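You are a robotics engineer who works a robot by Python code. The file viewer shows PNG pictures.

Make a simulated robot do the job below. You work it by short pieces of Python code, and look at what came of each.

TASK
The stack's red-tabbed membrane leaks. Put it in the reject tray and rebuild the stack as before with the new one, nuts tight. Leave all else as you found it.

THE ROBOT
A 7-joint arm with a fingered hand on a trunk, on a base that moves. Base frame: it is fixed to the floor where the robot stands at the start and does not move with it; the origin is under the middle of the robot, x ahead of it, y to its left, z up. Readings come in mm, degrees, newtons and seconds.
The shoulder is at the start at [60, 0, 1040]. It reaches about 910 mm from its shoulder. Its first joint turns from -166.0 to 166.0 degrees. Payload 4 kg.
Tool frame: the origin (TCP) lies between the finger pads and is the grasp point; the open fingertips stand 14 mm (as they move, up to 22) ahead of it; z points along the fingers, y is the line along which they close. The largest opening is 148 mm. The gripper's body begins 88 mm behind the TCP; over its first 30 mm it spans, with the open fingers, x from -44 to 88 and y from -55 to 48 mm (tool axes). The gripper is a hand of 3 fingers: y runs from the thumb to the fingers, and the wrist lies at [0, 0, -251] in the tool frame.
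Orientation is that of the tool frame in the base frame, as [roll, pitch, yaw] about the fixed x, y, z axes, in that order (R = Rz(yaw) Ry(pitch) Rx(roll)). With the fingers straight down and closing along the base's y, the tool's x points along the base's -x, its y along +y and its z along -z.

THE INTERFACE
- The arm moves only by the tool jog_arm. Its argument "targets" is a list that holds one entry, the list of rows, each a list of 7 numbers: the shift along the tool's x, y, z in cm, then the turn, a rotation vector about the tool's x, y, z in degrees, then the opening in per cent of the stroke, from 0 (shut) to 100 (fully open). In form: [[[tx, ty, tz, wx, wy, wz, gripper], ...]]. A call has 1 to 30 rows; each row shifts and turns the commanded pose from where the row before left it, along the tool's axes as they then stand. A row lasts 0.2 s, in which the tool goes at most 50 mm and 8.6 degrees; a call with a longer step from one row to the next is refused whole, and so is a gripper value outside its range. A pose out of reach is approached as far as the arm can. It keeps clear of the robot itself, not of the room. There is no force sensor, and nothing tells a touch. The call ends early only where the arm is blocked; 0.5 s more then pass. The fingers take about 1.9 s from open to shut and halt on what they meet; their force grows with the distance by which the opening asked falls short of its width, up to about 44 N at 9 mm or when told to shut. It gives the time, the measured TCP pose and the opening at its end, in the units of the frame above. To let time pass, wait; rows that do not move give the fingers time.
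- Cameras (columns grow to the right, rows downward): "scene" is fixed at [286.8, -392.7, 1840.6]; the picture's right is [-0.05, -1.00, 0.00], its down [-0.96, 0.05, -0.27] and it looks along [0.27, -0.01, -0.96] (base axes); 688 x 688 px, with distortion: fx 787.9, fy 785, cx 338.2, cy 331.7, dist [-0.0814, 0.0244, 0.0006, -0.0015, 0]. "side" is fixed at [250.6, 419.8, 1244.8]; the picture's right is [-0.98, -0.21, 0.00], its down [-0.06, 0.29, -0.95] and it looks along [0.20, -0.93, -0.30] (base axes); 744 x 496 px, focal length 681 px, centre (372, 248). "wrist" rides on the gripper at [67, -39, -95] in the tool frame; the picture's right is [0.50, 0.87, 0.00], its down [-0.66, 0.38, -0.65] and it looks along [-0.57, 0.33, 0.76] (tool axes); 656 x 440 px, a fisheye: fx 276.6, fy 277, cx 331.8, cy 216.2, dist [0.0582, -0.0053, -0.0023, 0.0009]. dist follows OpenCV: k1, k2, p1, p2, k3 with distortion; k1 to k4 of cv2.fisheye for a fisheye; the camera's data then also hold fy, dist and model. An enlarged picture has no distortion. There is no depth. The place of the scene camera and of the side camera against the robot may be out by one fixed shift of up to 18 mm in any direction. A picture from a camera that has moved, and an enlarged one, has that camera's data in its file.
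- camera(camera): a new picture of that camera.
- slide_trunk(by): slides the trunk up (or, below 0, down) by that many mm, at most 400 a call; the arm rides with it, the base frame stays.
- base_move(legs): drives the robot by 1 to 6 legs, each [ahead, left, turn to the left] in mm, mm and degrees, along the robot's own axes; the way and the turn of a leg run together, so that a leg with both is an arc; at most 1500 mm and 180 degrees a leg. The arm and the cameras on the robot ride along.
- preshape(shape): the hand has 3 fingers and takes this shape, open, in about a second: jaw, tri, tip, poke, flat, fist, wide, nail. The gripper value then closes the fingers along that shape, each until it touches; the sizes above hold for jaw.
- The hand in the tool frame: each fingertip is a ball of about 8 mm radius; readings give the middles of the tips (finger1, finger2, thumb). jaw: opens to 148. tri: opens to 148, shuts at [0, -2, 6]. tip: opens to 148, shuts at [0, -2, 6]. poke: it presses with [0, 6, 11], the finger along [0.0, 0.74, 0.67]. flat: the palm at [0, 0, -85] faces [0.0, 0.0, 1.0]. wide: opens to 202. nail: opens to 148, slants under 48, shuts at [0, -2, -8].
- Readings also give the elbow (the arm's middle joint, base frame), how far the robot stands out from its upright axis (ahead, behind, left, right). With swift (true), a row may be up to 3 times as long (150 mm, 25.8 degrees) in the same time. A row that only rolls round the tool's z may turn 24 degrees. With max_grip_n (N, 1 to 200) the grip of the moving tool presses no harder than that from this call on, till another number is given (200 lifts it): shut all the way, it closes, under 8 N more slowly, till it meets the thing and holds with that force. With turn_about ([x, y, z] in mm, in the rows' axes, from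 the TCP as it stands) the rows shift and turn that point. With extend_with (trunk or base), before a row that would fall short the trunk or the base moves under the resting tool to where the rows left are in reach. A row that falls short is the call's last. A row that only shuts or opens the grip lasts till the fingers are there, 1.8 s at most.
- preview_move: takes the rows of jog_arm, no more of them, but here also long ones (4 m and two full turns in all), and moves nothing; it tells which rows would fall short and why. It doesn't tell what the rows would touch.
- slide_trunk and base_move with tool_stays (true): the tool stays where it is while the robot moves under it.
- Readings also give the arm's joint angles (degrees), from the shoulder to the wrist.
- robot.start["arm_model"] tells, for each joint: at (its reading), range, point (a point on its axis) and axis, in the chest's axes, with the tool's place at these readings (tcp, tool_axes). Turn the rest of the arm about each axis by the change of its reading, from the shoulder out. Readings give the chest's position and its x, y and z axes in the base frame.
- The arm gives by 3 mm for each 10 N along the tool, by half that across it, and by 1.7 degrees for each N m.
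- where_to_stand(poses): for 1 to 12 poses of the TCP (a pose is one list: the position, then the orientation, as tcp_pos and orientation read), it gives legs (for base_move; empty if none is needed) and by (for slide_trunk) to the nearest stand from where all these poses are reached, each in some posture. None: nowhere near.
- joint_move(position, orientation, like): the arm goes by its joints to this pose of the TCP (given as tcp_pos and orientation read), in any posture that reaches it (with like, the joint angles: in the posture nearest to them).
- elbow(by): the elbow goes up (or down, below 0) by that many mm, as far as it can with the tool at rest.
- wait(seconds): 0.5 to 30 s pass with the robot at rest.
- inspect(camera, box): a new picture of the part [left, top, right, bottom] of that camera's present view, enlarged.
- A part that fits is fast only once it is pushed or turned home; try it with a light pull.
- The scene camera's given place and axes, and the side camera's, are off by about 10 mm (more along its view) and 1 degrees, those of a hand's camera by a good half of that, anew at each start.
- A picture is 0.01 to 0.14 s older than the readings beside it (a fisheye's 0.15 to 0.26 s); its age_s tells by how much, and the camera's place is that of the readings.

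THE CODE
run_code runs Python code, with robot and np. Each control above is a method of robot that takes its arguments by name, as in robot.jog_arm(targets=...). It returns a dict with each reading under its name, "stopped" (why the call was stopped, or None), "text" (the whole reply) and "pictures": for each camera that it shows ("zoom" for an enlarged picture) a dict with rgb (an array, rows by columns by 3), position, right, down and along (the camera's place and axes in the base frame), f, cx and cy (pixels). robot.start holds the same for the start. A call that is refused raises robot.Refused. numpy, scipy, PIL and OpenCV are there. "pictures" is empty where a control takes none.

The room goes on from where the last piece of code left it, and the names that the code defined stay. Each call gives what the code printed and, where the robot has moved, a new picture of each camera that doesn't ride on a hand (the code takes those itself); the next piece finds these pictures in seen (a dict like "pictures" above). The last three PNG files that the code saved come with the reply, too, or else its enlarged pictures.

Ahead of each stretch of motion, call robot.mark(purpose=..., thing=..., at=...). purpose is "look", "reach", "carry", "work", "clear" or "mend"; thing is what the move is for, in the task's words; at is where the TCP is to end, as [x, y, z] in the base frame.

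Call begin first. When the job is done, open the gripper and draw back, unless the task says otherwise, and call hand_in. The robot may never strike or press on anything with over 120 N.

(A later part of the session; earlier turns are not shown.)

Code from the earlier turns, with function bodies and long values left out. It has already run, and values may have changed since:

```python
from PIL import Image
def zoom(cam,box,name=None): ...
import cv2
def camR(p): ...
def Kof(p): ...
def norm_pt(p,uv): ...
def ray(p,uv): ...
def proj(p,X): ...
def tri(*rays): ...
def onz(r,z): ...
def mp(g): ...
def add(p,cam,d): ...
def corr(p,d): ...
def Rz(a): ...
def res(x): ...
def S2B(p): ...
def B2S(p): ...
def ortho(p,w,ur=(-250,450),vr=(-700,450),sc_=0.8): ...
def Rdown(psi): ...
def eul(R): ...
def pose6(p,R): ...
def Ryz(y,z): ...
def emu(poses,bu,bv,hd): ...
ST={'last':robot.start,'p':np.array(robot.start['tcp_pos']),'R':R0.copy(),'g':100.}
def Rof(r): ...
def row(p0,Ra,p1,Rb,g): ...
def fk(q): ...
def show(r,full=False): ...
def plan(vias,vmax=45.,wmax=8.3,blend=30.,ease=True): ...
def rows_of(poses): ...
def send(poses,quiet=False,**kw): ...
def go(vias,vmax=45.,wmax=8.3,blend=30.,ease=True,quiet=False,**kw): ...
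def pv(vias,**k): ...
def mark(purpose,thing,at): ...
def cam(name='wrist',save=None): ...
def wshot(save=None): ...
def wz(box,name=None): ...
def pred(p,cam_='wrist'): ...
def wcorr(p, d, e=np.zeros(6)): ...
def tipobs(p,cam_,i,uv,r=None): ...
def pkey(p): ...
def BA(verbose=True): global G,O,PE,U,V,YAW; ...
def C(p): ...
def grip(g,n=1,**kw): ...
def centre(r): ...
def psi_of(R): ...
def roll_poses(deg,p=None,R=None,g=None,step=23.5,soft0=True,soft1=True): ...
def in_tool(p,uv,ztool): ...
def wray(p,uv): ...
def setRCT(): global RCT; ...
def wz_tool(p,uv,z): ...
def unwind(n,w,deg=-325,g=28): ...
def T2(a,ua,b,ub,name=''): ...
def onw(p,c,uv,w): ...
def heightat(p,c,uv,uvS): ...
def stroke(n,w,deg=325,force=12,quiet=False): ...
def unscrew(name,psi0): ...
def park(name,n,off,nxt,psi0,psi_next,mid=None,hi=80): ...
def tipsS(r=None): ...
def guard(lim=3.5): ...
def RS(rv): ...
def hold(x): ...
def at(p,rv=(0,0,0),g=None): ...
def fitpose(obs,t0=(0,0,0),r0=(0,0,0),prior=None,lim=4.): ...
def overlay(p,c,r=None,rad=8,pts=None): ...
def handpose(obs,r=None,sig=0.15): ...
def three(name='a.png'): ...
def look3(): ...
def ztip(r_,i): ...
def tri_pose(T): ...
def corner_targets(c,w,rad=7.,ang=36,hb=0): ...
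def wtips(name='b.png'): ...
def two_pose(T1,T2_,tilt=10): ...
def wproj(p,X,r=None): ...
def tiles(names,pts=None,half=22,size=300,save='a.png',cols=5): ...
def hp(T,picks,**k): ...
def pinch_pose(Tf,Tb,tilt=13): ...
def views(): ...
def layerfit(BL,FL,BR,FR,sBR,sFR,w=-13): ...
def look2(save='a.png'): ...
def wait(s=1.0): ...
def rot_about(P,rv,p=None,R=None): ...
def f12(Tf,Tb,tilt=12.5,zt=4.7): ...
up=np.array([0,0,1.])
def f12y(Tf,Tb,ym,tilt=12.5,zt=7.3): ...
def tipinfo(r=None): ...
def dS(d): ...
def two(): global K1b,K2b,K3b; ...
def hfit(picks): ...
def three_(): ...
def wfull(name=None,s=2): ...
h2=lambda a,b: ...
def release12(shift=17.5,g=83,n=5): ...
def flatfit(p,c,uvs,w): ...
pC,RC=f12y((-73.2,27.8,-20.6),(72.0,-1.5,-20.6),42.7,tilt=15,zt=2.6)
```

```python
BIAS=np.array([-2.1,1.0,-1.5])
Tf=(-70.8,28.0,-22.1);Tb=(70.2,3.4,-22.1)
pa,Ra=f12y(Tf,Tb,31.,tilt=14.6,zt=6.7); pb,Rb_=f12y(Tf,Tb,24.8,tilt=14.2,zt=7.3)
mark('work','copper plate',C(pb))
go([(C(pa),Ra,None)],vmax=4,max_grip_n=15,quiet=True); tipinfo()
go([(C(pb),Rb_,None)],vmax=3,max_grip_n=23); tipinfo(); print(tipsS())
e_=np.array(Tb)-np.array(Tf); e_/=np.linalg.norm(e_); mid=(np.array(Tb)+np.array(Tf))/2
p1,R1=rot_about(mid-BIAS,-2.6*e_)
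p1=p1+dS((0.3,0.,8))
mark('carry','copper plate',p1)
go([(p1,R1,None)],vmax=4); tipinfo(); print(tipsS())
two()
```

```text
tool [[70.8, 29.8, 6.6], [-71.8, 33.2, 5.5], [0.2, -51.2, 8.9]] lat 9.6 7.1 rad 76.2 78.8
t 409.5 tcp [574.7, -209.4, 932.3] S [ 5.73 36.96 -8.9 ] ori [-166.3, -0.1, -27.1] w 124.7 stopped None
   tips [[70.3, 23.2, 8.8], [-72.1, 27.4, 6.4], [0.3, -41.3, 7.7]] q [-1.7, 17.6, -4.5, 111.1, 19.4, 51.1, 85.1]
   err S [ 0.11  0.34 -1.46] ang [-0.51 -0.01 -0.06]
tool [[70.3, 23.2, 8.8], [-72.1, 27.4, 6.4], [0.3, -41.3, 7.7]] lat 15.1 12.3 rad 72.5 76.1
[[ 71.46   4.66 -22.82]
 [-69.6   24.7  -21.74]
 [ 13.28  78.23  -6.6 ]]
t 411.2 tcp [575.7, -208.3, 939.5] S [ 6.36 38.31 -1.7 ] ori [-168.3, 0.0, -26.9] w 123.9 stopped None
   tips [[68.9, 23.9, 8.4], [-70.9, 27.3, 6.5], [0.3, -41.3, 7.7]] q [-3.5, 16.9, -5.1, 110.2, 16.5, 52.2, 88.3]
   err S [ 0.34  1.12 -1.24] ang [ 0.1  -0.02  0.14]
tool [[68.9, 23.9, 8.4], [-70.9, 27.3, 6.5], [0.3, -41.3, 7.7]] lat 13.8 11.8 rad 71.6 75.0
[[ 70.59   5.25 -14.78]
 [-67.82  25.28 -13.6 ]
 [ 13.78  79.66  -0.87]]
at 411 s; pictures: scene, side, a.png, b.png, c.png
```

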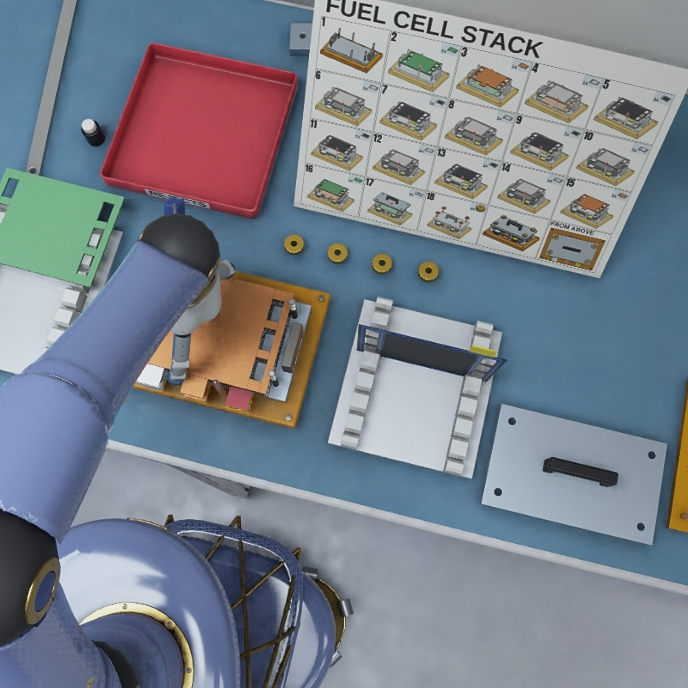

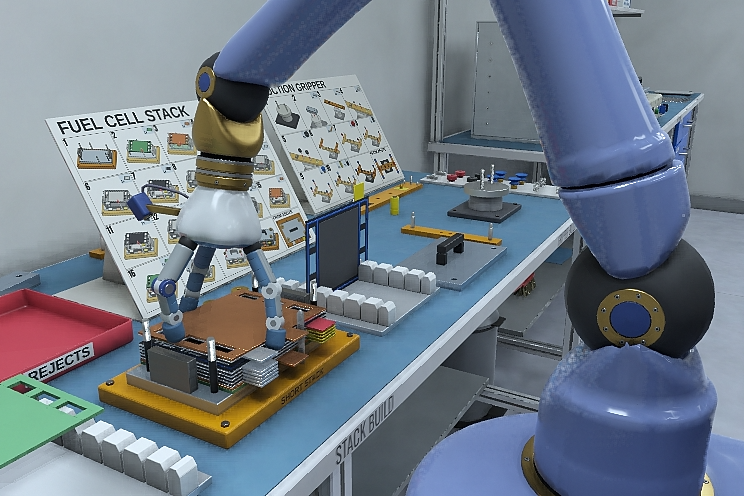

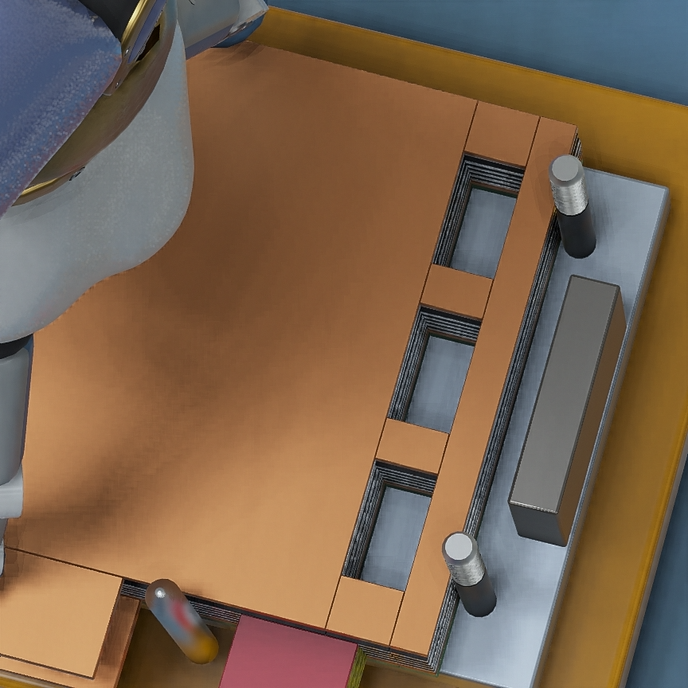

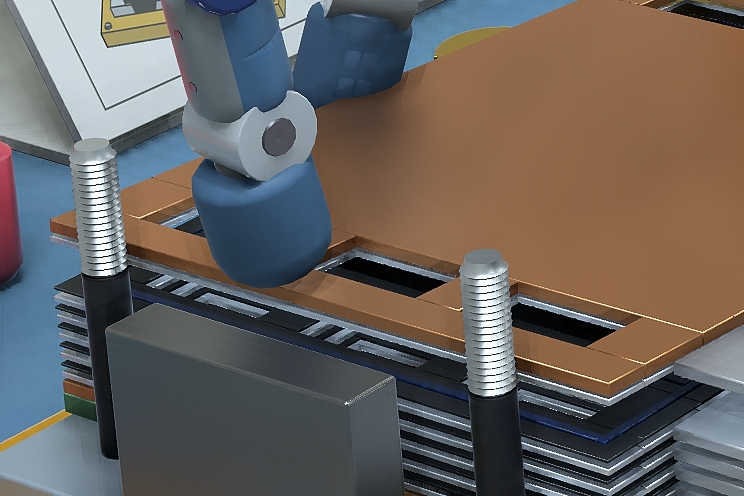

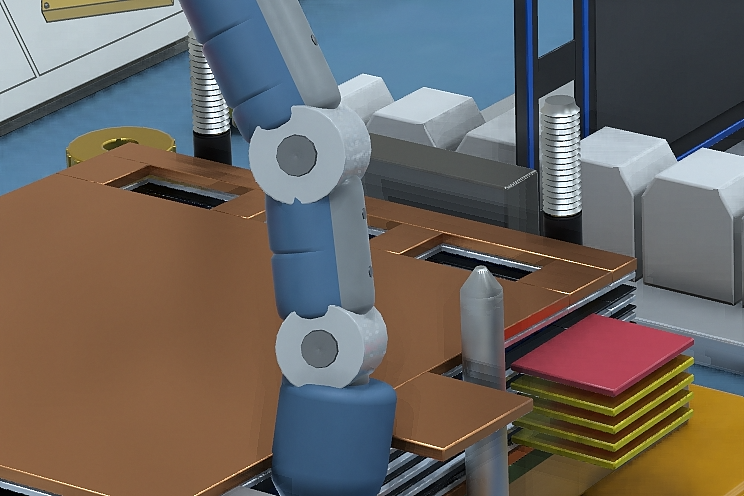

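```python
x=layerfit((51,220),(611,383),(126,143),(636,257),(576,124),(428,657),w=-12)
hold(x)
tgt=at((-0.2,0.1,-8),(0.3,0,0.3)); print(B2S(tgt[0])-B2S(ST['p']))
go([tgt],vmax=3,wmax=1.2); tipinfo(); print(tipsS())
two()
```

```text
pose [ -0.77  -0.51 -12.36   2.76   0.25   0.21] rms px 1.0131057588597796
[0.46 1.09 2.76]
t 412.3 tcp [574.6, -208.1, 942.9] S [ 5.25 38.18  1.7 ] ori [-170.9, -0.4, -26.7] w 96.8 stopped None
   tips [[62.0, 19.5, 9.2], [-61.8, 25.1, 8.7], [0.9, -33.1, 4.5]] q [-5.4, 16.4, -5.6, 109.8, 13.3, 52.6, 91.5]
   err S [-1.23 -0.1  -0.6 ] ang [-0.07  0.29  0.24]
tool [[62.0, 19.5, 9.2], [-61.8, 25.1, 8.7], [0.9, -33.1, 4.5]] lat 14.1 9.2 rad 63.4 66.1
[[ 63.52  10.32 -10.04]
 [-59.49  25.34 -11.29]
 [ 11.68  70.96   2.49]]
at 414 s; pictures: scene, side, a.png, b.png, c.png
```

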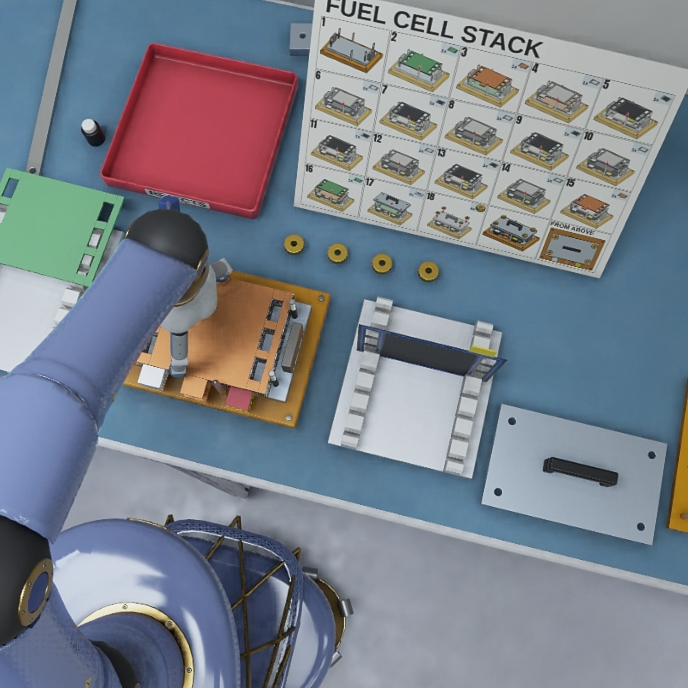

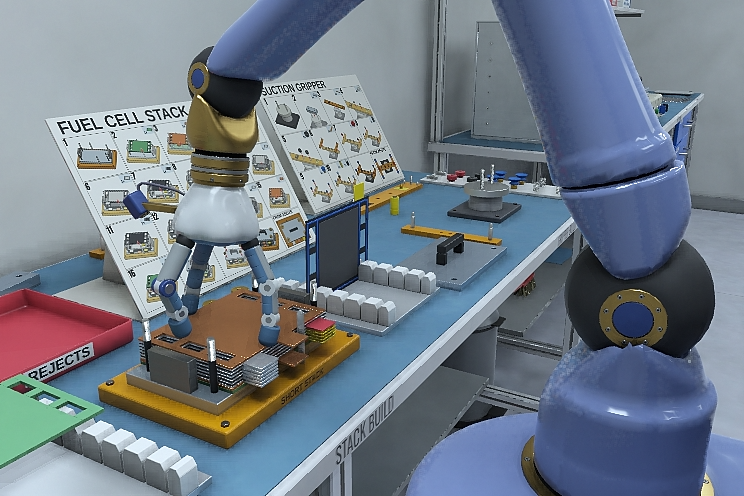

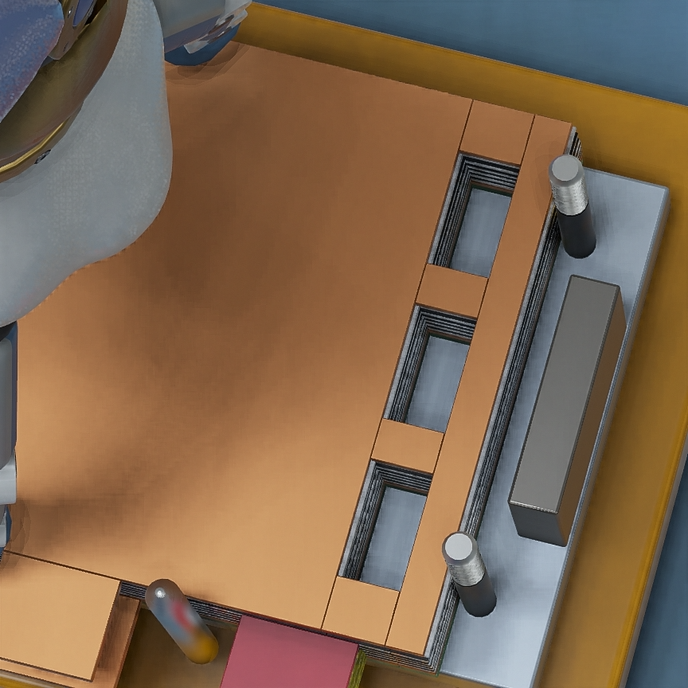

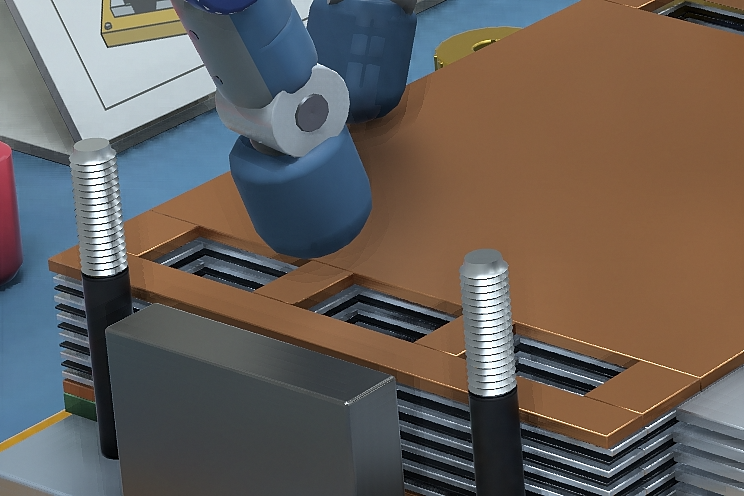

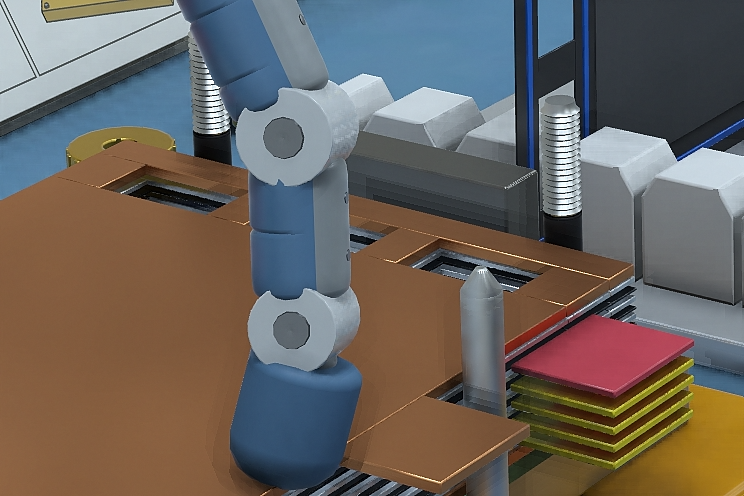

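```python
pC,RC=f12y((-72.9,28.3,-23.0),(72.3,-1.2,-23.0),42.7,tilt=16.7,zt=2.6)
print(pC,eul(RC))
BIAS=np.array([-2.3,0.6,-1.3])
mark('mend','copper plate',C(pC))
p0=ST['p'].copy(); R0=ST['R'].copy()
send([(p0+dS((0.5,3,3)),R0,83),(p0+dS((1,7,5)),R0,83),(p0+dS((1.5,11,6)),R0,83)],quiet=True)
go([(C(pC)+14*up,RC,83)],vmax=10,wmax=3); print(tipsS())
T=tiles(['pinF','pinB','sBR','sFL','sBL','boltFL','boltBR'],save='d.png')
three_()
```

```text
[ 7.69 52.9  -8.24] [-163.29999999999998, 0.0, -28.626758714510267]
t 416.9 tcp [582.3, -196.0, 946.9] S [ 9.04 52.01  5.7 ] ori [-163.4, 0.2, -28.7] w 166.0 stopped None
   tips [[79.2, 45.4, 1.0], [-79.4, 45.6, -0.1], [0.5, -92.1, 0.0]] q [-1.9, 16.6, -4.0, 110.0, 22.1, 52.9, 86.2]
   err S [-0.95 -0.29 -1.36] ang [-0.06  0.22 -0.07]
[[ 77.93  -6.19  -8.51]
 [-77.55  25.08  -6.96]
 [ 27.31 138.36  32.01]]
pinF [145. 144.]
pinB [444. 158.]
sBR [735. 143.]
sFL [1057.  147.]
sBL [1357.  156.]
boltFL [153. 450.]
boltBR [434. 457.]
at 417 s; pictures: scene, side, c.png, a.png, b.png
```

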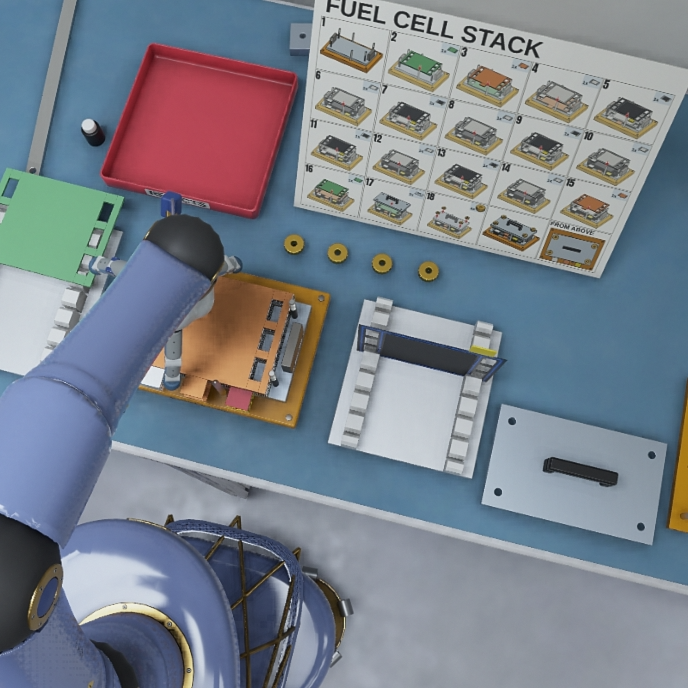

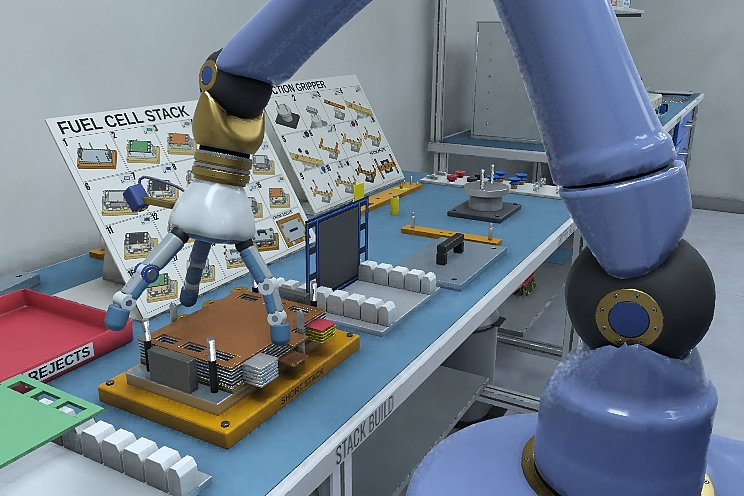

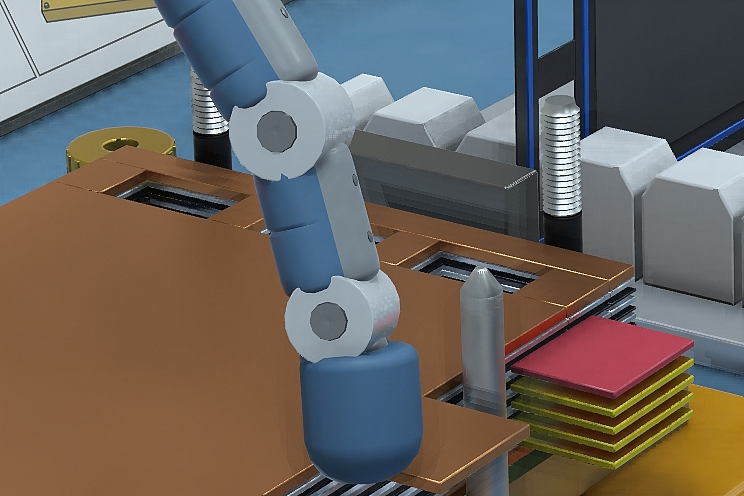

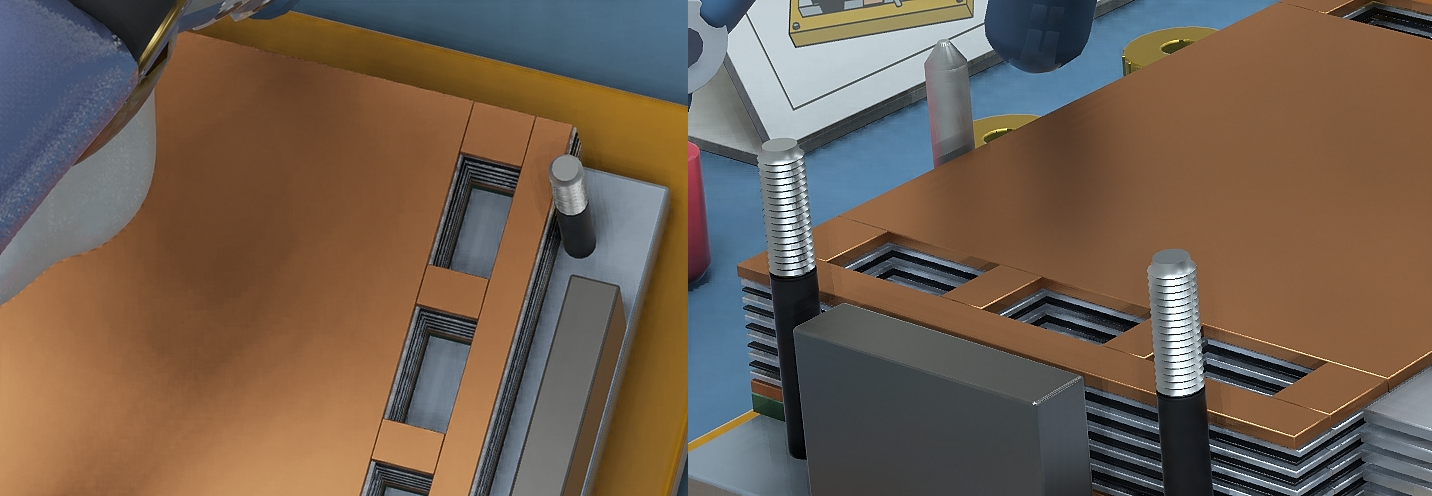

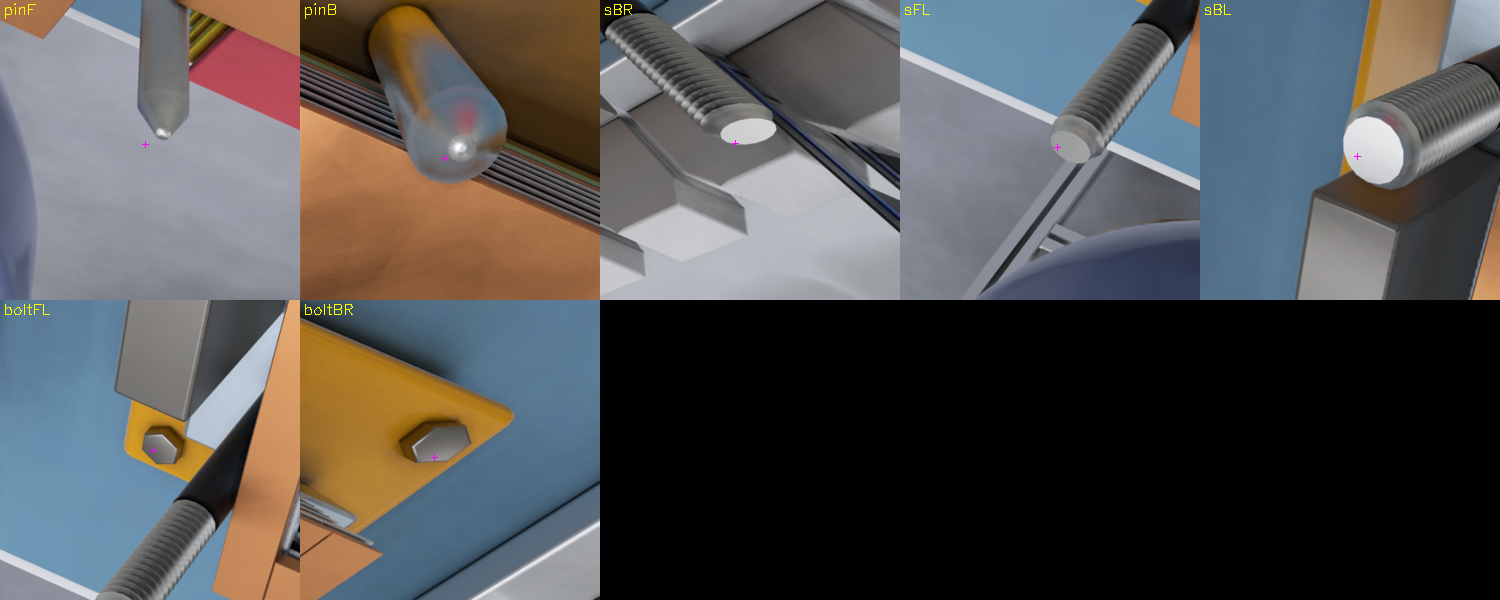

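```python
xh=hfit({'pinF':(164,134),'pinB':(462,148),'sBR':(748,131),'sFL':(1070,147),'sBL':(1373,150),'boltFL':(160,447),'boltBR':(441,443)})
b_=xh[:3]-B2S(ST['p'])
if np.abs(b_-BIAS).max()<1.6:
    BIAS=(BIAS+2*b_)/3
    mark('reach','copper plate',C(pC))
    go([(C(pC),RC,None)],vmax=8); guard(4.5)
    mark('work','copper plate',C(pC))
    grip(20,max_grip_n=10); print(tipsS()); tipinfo()
    T=tiles(['pinF','pinB','sBR','sFL','sBL','boltFL','boltBR'],save='d.png')
    three_()
```

```text
hand S [ 7.92 53.36  6.41] rot [-0.35  0.07 -0.33] minus cmd [-2.08  1.07 -0.65] res px [-3.4   1.91  0.51 -1.83 -0.79  0.35  1.19 -2.05  0.09  0.16  1.45  1.65  0.72  2.49]
[[ 76.46  -5.31  -7.53]
 [-78.84  26.86  -5.98]
 [ 26.7  139.77  32.17]]
t 417.9 tcp [583.2, -196.3, 932.9] S [ 9.99 51.99 -8.3 ] ori [-163.4, 0.2, -28.7] w 166.0 stopped None
   tips [[79.2, 45.4, 1.0], [-79.4, 45.6, -0.1], [0.5, -92.1, 0.0]] q [-1.6, 17.9, -3.8, 111.2, 22.9, 50.6, 84.9]
   err S [ 0.15  0.   -0.93] ang [-0.06  0.22 -0.07]
t 423.0 tcp [582.6, -196.2, 933.2] S [ 9.39 51.91 -8.  ] ori [-163.6, 0.1, -28.6] w 135.9 stopped None
   tips [[72.6, 38.7, 4.9], [-73.3, 40.0, 3.6], [-0.1, -58.8, 7.8]] q [-1.6, 17.8, -3.9, 111.1, 22.7, 50.7, 84.9]
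   err S [-0.45 -0.08 -0.63] ang [-0.27  0.16  0.03]
[[ 73.42   2.46 -23.76]
 [-69.89  29.86 -22.62]
 [ 20.95 109.37   1.12]]
tool [[72.6, 38.7, 4.9], [-73.3, 40.0, 3.6], [-0.1, -58.8, 7.8]] lat 2.8 2.0 rad 82.2 83.5
pinF [146. 145.]
pinB [445. 159.]
sBR [730. 140.]
sFL [1056.  148.]
sBL [1358.  155.]
boltFL [156. 450.]
boltBR [433. 457.]
at 426 s; pictures: scene, side, c.png, a.png, b.png
```

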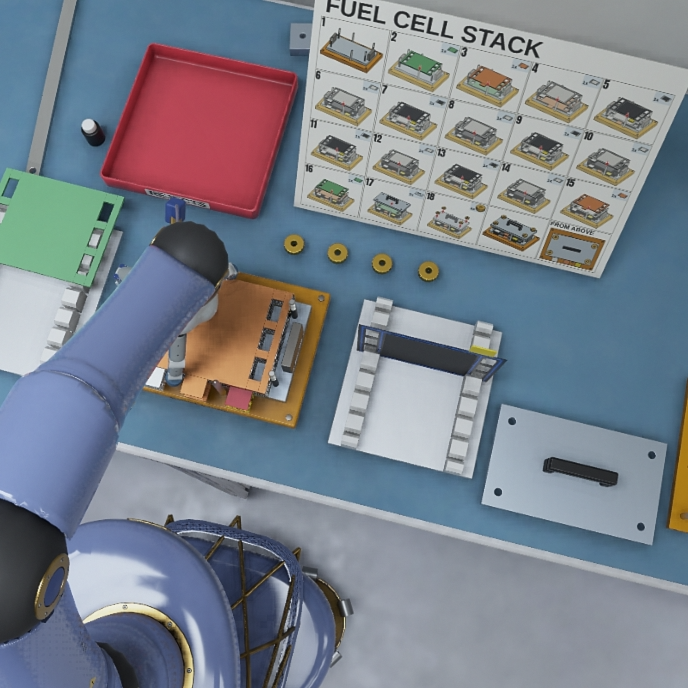

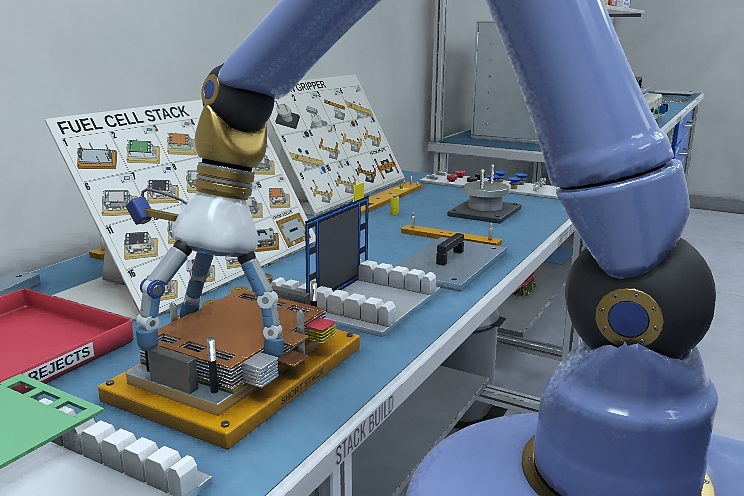

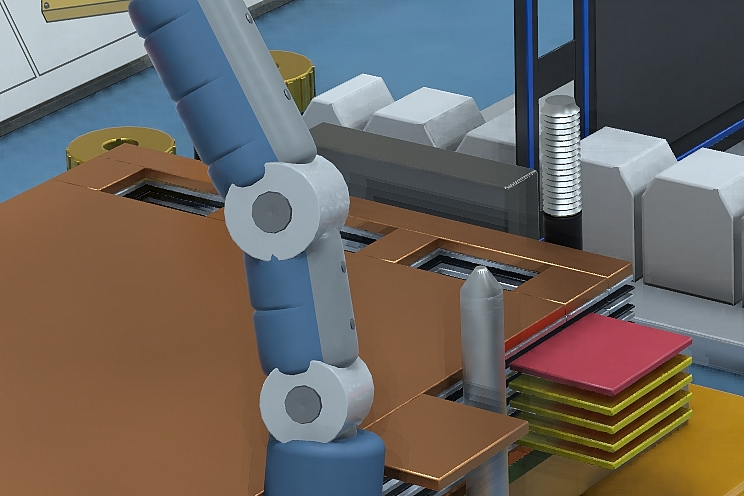

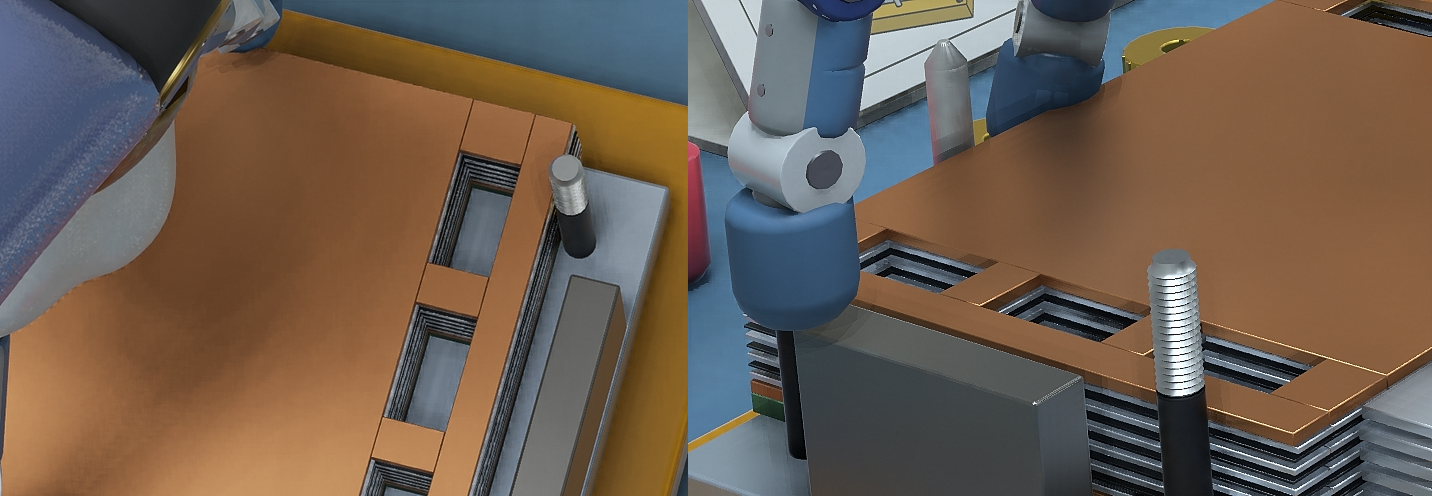

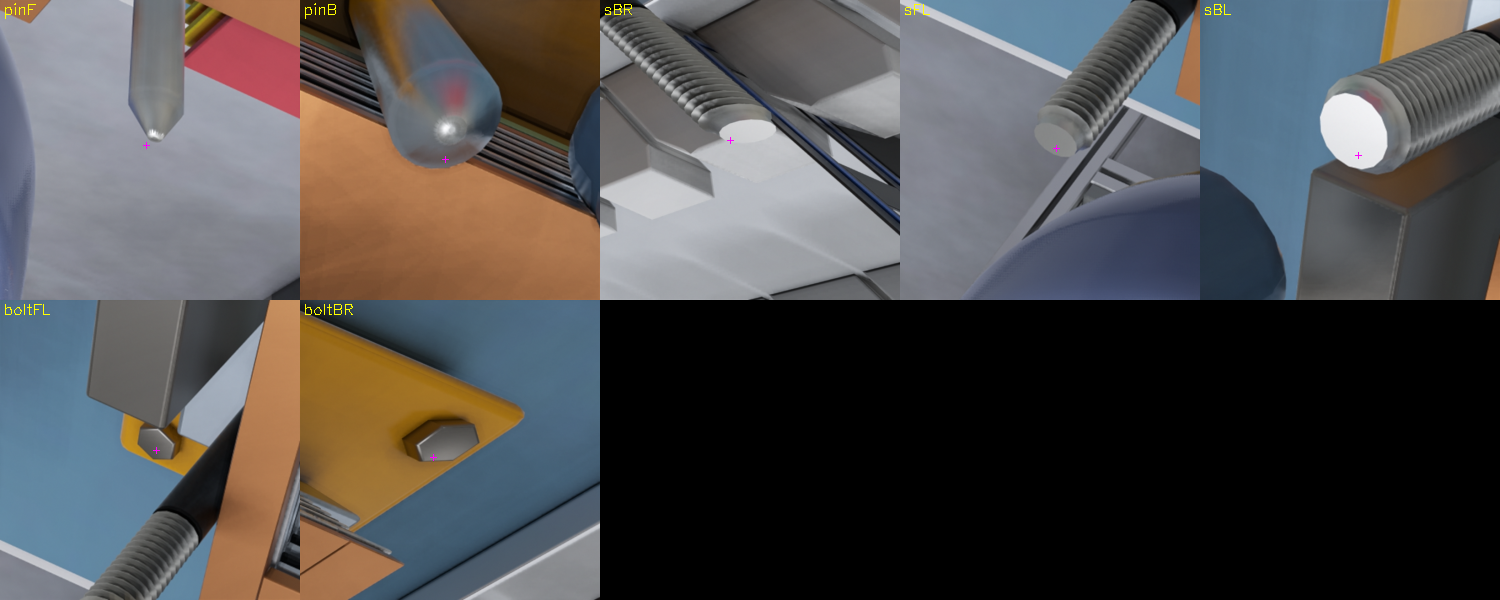

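```python
xh=hfit({'pinF':(155,137),'pinB':(447,130),'sBR':(747,131),'sFL':(1055,140),'sBL':(1353,131),'boltFL':(156,445),'boltBR':(448,442)})
look2()
```

```text
hand S [ 7.52 51.34 -8.03] rot [ 0.05  0.04 -0.33] minus cmd [-2.32 -0.64 -0.66] res px [-2.24  1.28  2.4  -1.66 -0.89 -0.42  0.56 -0.82 -1.25  1.55  0.87 -0.57 -0.96  1.4 ]
[[ 71.25   1.54 -23.87]
 [-71.9   29.77 -22.6 ]
 [ 19.42 108.73   1.13]]
at 428 s; pictures: a.png
```

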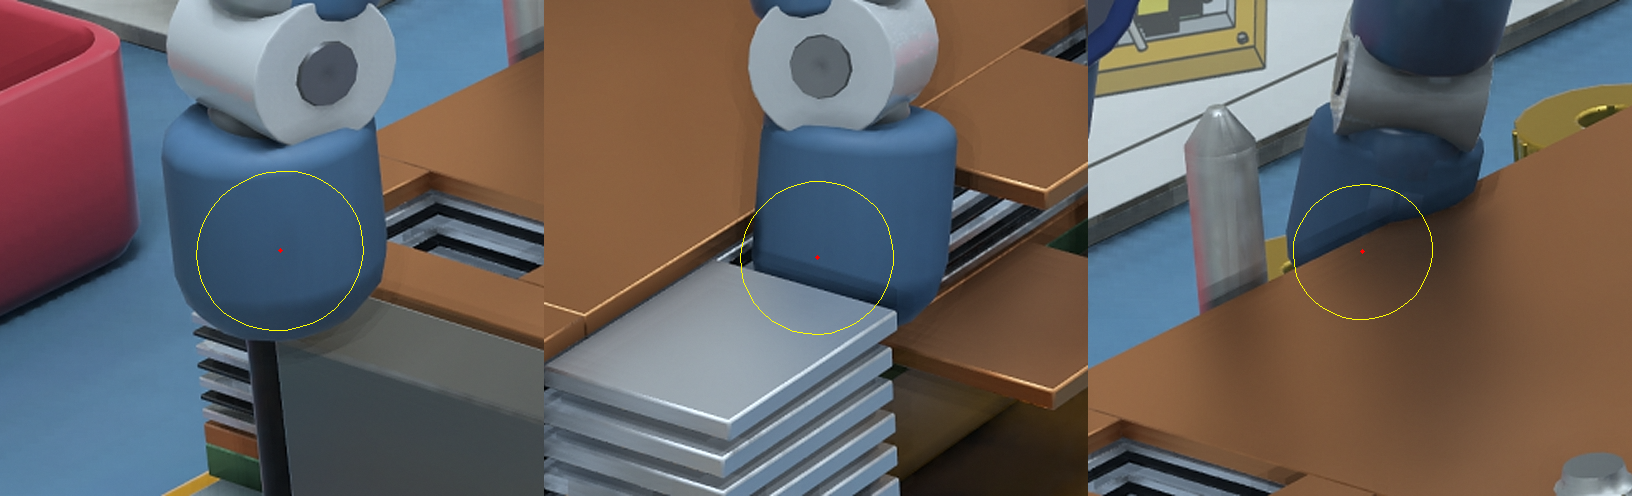

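```python
BIAS=np.array([-2.2,1.0,-1.2])
Tf=(-70.4,29.0,-25.0);Tb=(70.6,3.2,-25.0)
pa,Ra=f12y(Tf,Tb,31.,tilt=16.5,zt=6.2); pb,Rb_=f12y(Tf,Tb,24.8,tilt=16.3,zt=7.3)
mark('work','copper plate',C(pb))
go([(C(pa),Ra,None)],vmax=4,max_grip_n=15,quiet=True); tipinfo()
go([(C(pb),Rb_,None)],vmax=3,max_grip_n=24); tipinfo(); print(tipsS())
T=tiles(['pinF','pinB','sBR','sFL','sBL','boltFL','boltBR'],save='d.png')
three_()
```

```text
tool [[70.7, 32.3, 5.5], [-72.2, 32.9, 6.4], [-0.1, -51.0, 7.9]] lat 7.4 7.6 rad 77.4 79.0
t 430.5 tcp [574.6, -208.3, 931.4] S [ 5.31 37.99 -9.8 ] ori [-163.9, -0.1, -27.4] w 122.8 stopped None
   tips [[69.8, 25.7, 5.4], [-71.6, 27.4, 6.0], [-0.7, -39.6, 7.0]] q [-0.1, 17.7, -4.3, 111.7, 22.6, 50.9, 81.8]
   err S [-0.9   1.49  0.03] ang [-0.21 -0.06  0.11]
tool [[69.8, 25.7, 5.4], [-71.6, 27.4, 6.0], [-0.7, -39.6, 7.0]] lat 12.6 12.1 rad 73.3 75.7
[[ 69.89   2.73 -22.  ]
 [-69.51  26.46 -23.29]
 [ 11.74  77.46  -5.55]]
pinF [150. 147.]
pinB [446. 160.]
sBR [734. 141.]
sFL [1059.  147.]
sBL [1361.  158.]
boltFL [155. 450.]
boltBR [435. 460.]
at 434 s; pictures: scene, side, c.png, a.png, b.png
```

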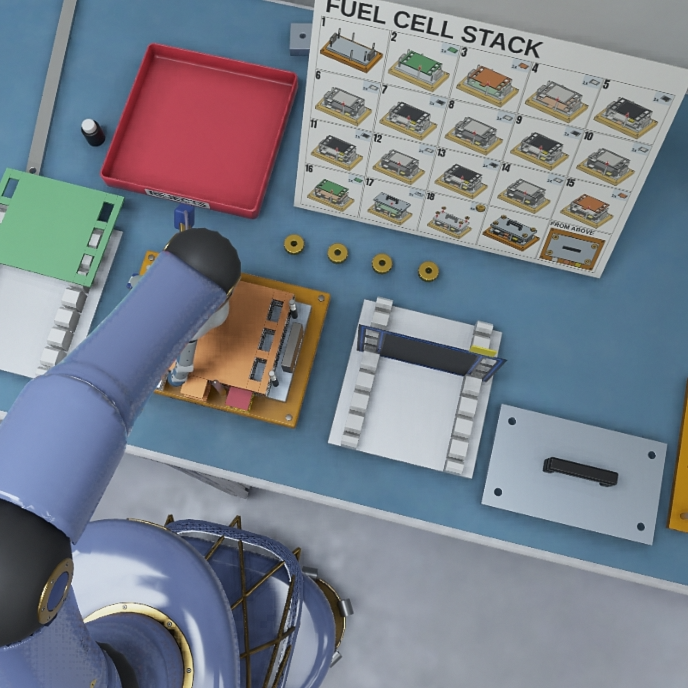

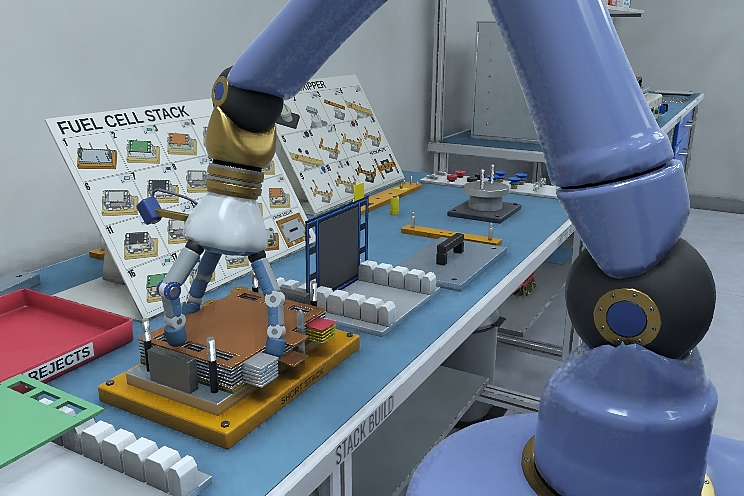

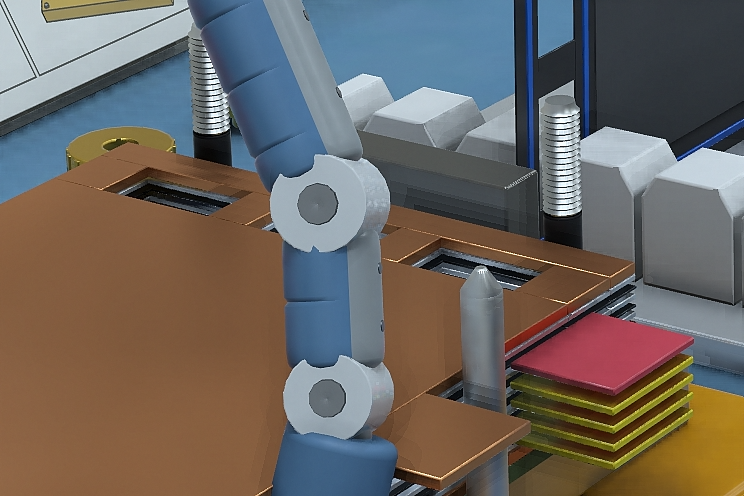

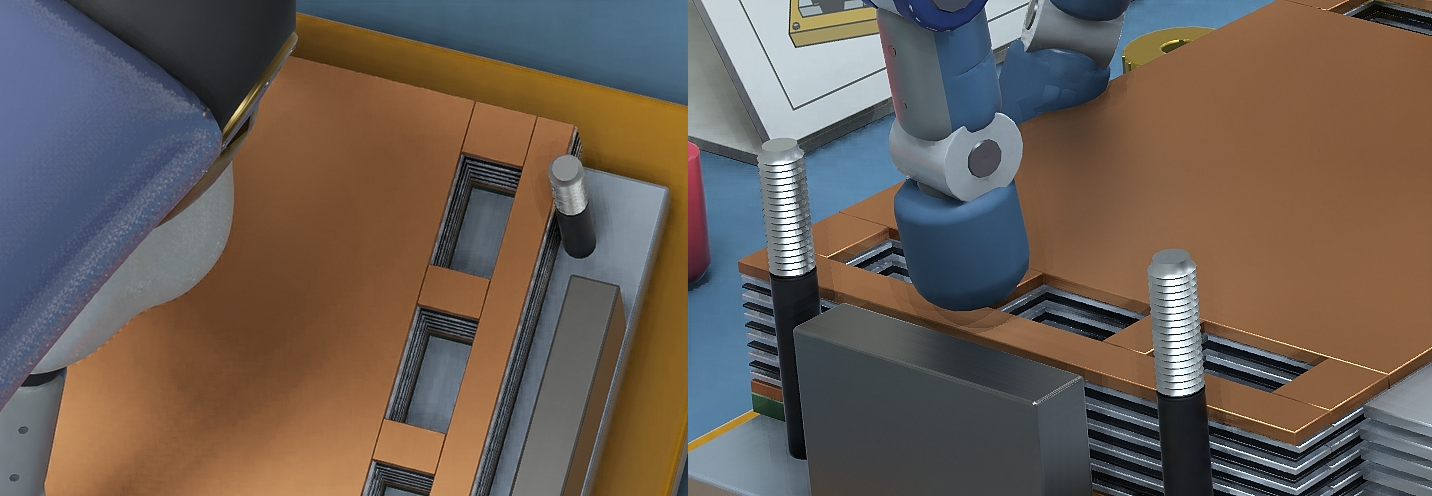

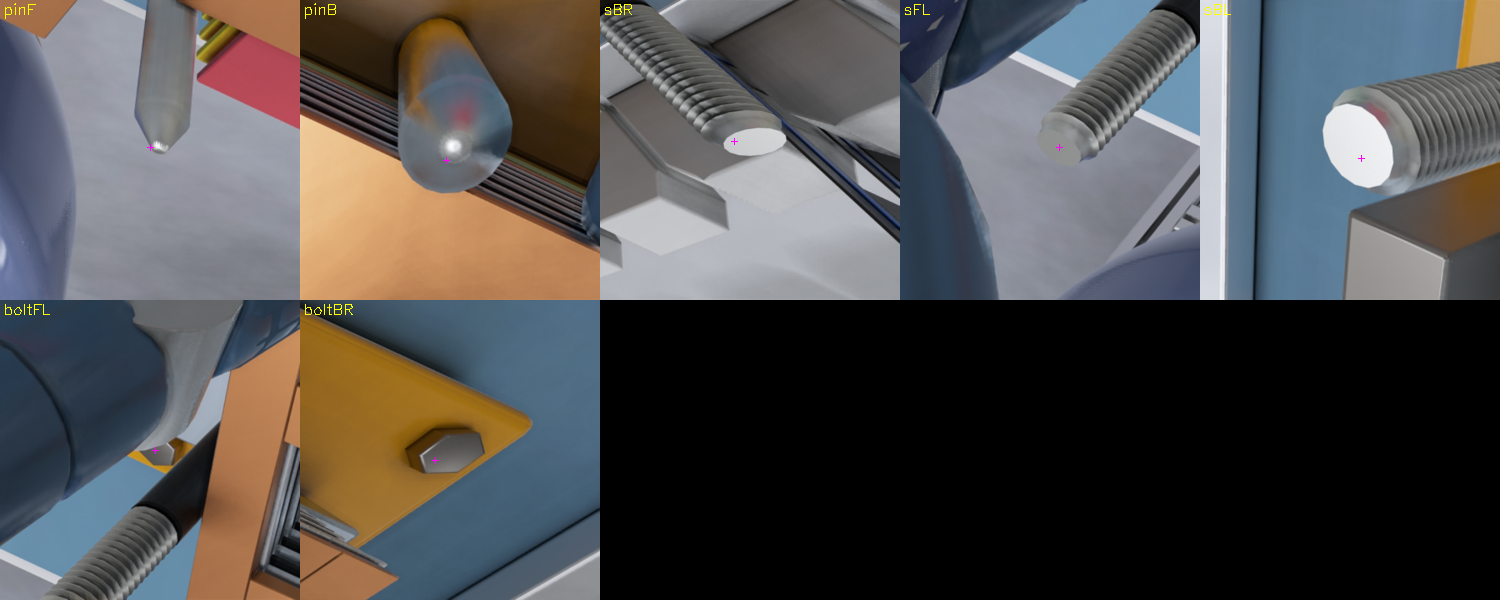

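```python
xh=hfit({'pinF':(159,149),'pinB':(454,146),'sBR':(755,141),'sFL':(1060,149),'sBL':(1358,145),'boltBR':(452,453)})
x=layerfit((51,263),(609,431),(124,145),(634,261),(574,125),None,w=-17)
e_=np.array(Tb)-np.array(Tf); e_/=np.linalg.norm(e_); mid=(np.array(Tb)+np.array(Tf))/2+[0,0,2]
p1,R1=rot_about(mid-BIAS,-1.5*e_)
p1=p1+dS((0.5,0.2,7))
mark('carry','copper plate',p1)
go([(p1,R1,None)],vmax=4); tipinfo(); print(tipsS())
two()
```

```text
hand S [  4.12  38.27 -10.52] rot [ 0.06  0.03 -0.24] minus cmd [-2.09  1.77 -0.69] res px [-1.66  0.85  2.15 -1.86 -1.   -0.07 -0.38 -1.56 -0.57  2.4  -0.25  0.49]
[[ 68.54   2.75 -22.78]
 [-70.76  27.08 -23.99]
 [ 10.72  77.71  -6.23]]
pose [ -0.45   0.14 -16.81   0.1    0.17   0.14] rms px 0.7456473729639024
t 434.5 tcp [575.7, -208.9, 936.3] S [ 6.54 37.74 -4.9 ] ori [-165.0, 0.0, -27.6] w 98.7 stopped None
   tips [[69.9, 26.7, 6.5], [-71.6, 27.4, 6.0], [-0.7, -39.6, 7.0]] q [-1.2, 17.3, -4.7, 111.0, 20.9, 51.7, 84.0]
   err S [-0.23  0.74 -1.5 ] ang [ 0.2  -0.04 -0.09]
tool [[69.9, 26.7, 6.5], [-71.6, 27.4, 6.0], [-0.7, -39.6, 7.0]] lat 11.8 12.1 rad 73.9 75.7
[[ 70.9    1.34 -18.09]
 [-68.39  26.23 -17.79]
 [ 13.12  77.26  -1.42]]
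at 436 s; pictures: scene, side, a.png, b.png, c.png
```

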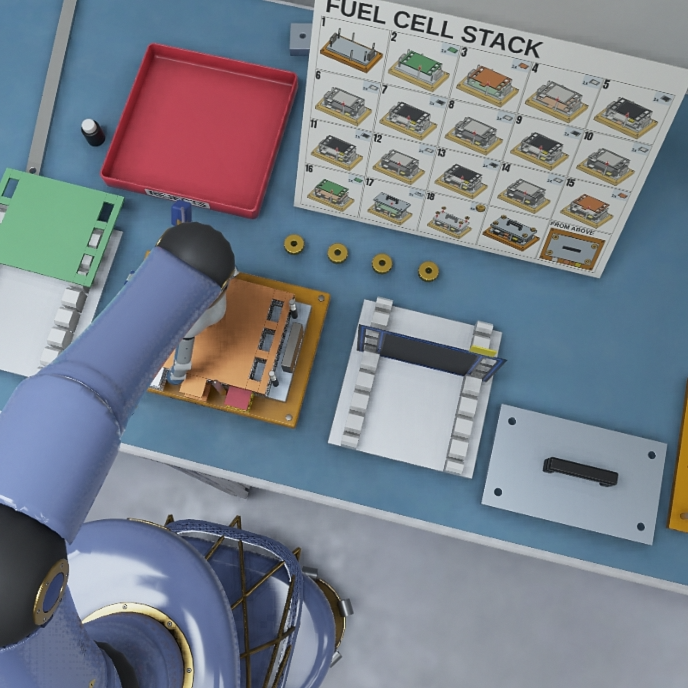

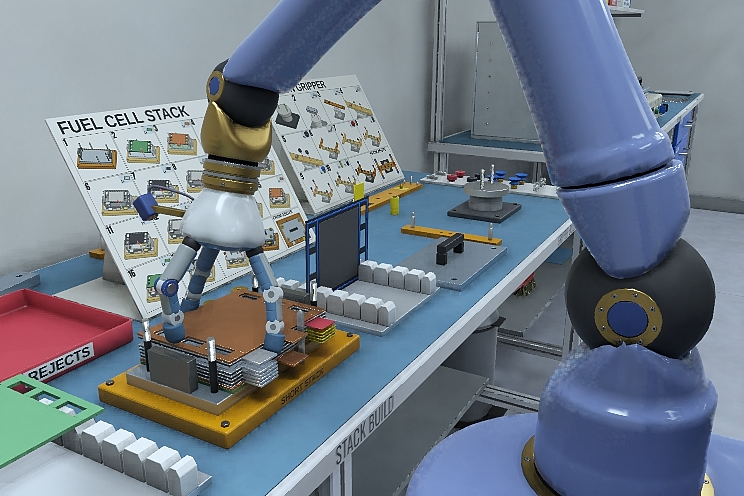

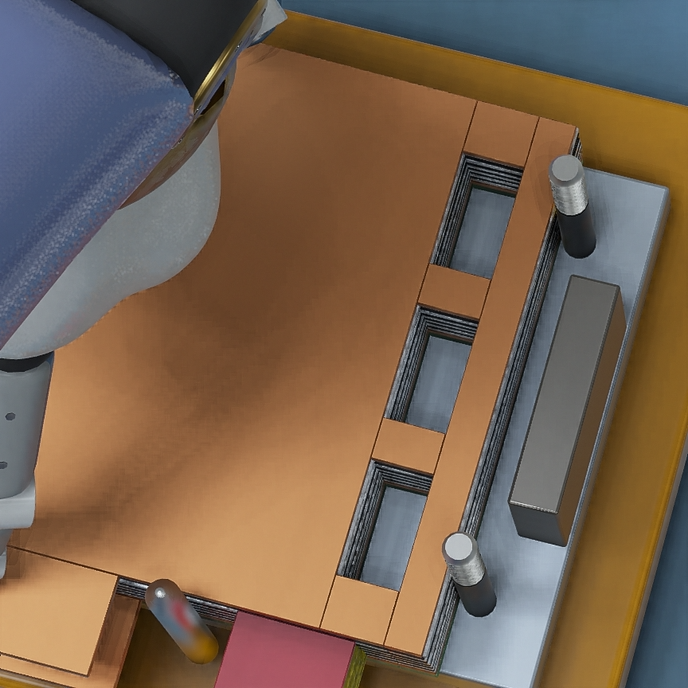

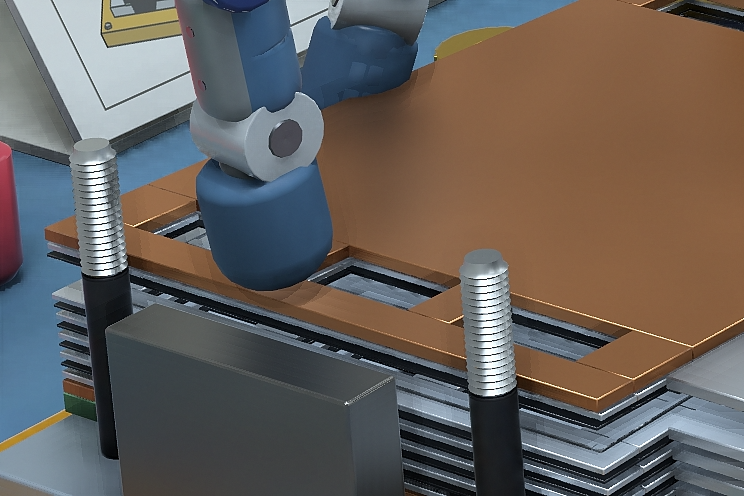

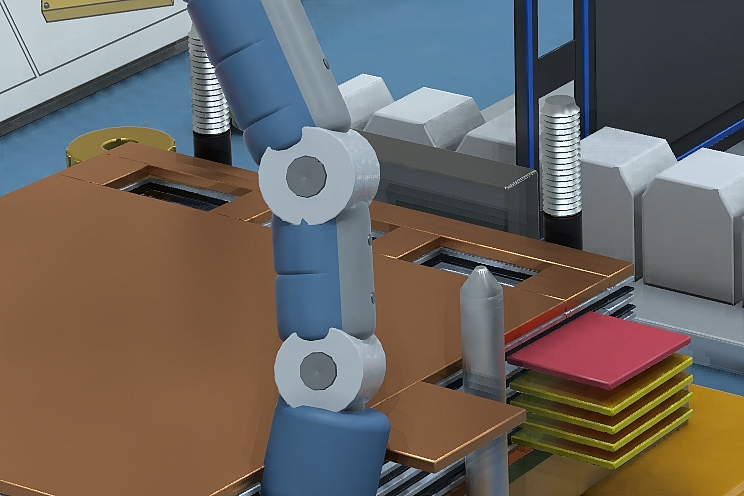

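```python
x=layerfit((45,228),(598,402),(127,143),(631,261),(576,124),(420,656),w=-13)
T=tiles(['pinF','pinB','sBR','sFL','sBL','boltFL','boltBR'],save='b.png')
look2()
t=tipsS(); base=cam('wrist'); ims=[]
for i in (0,1):
    uv=wproj(base,t[i]); h=55 if i==0 else 30
    p=wz([int(uv[0]-h),int(uv[1]-h),int(uv[0]+h),int(uv[1]+h)]); ims.append(cv2.resize(overlay(p,'wrist'),(700,700)))
Image.fromarray(np.hstack(ims)).save('c.png')
```

```text
pose [ -0.     0.38 -13.65   1.92  -0.13  -0.44] rms px 1.394312800334526
pinF [149. 148.]
pinB [446. 157.]
sBR [733. 143.]
sFL [1056.  147.]
sBL [1357.  160.]
boltFL [157. 450.]
boltBR [434. 457.]
at 441 s; pictures: b.png, a.png, c.png
```

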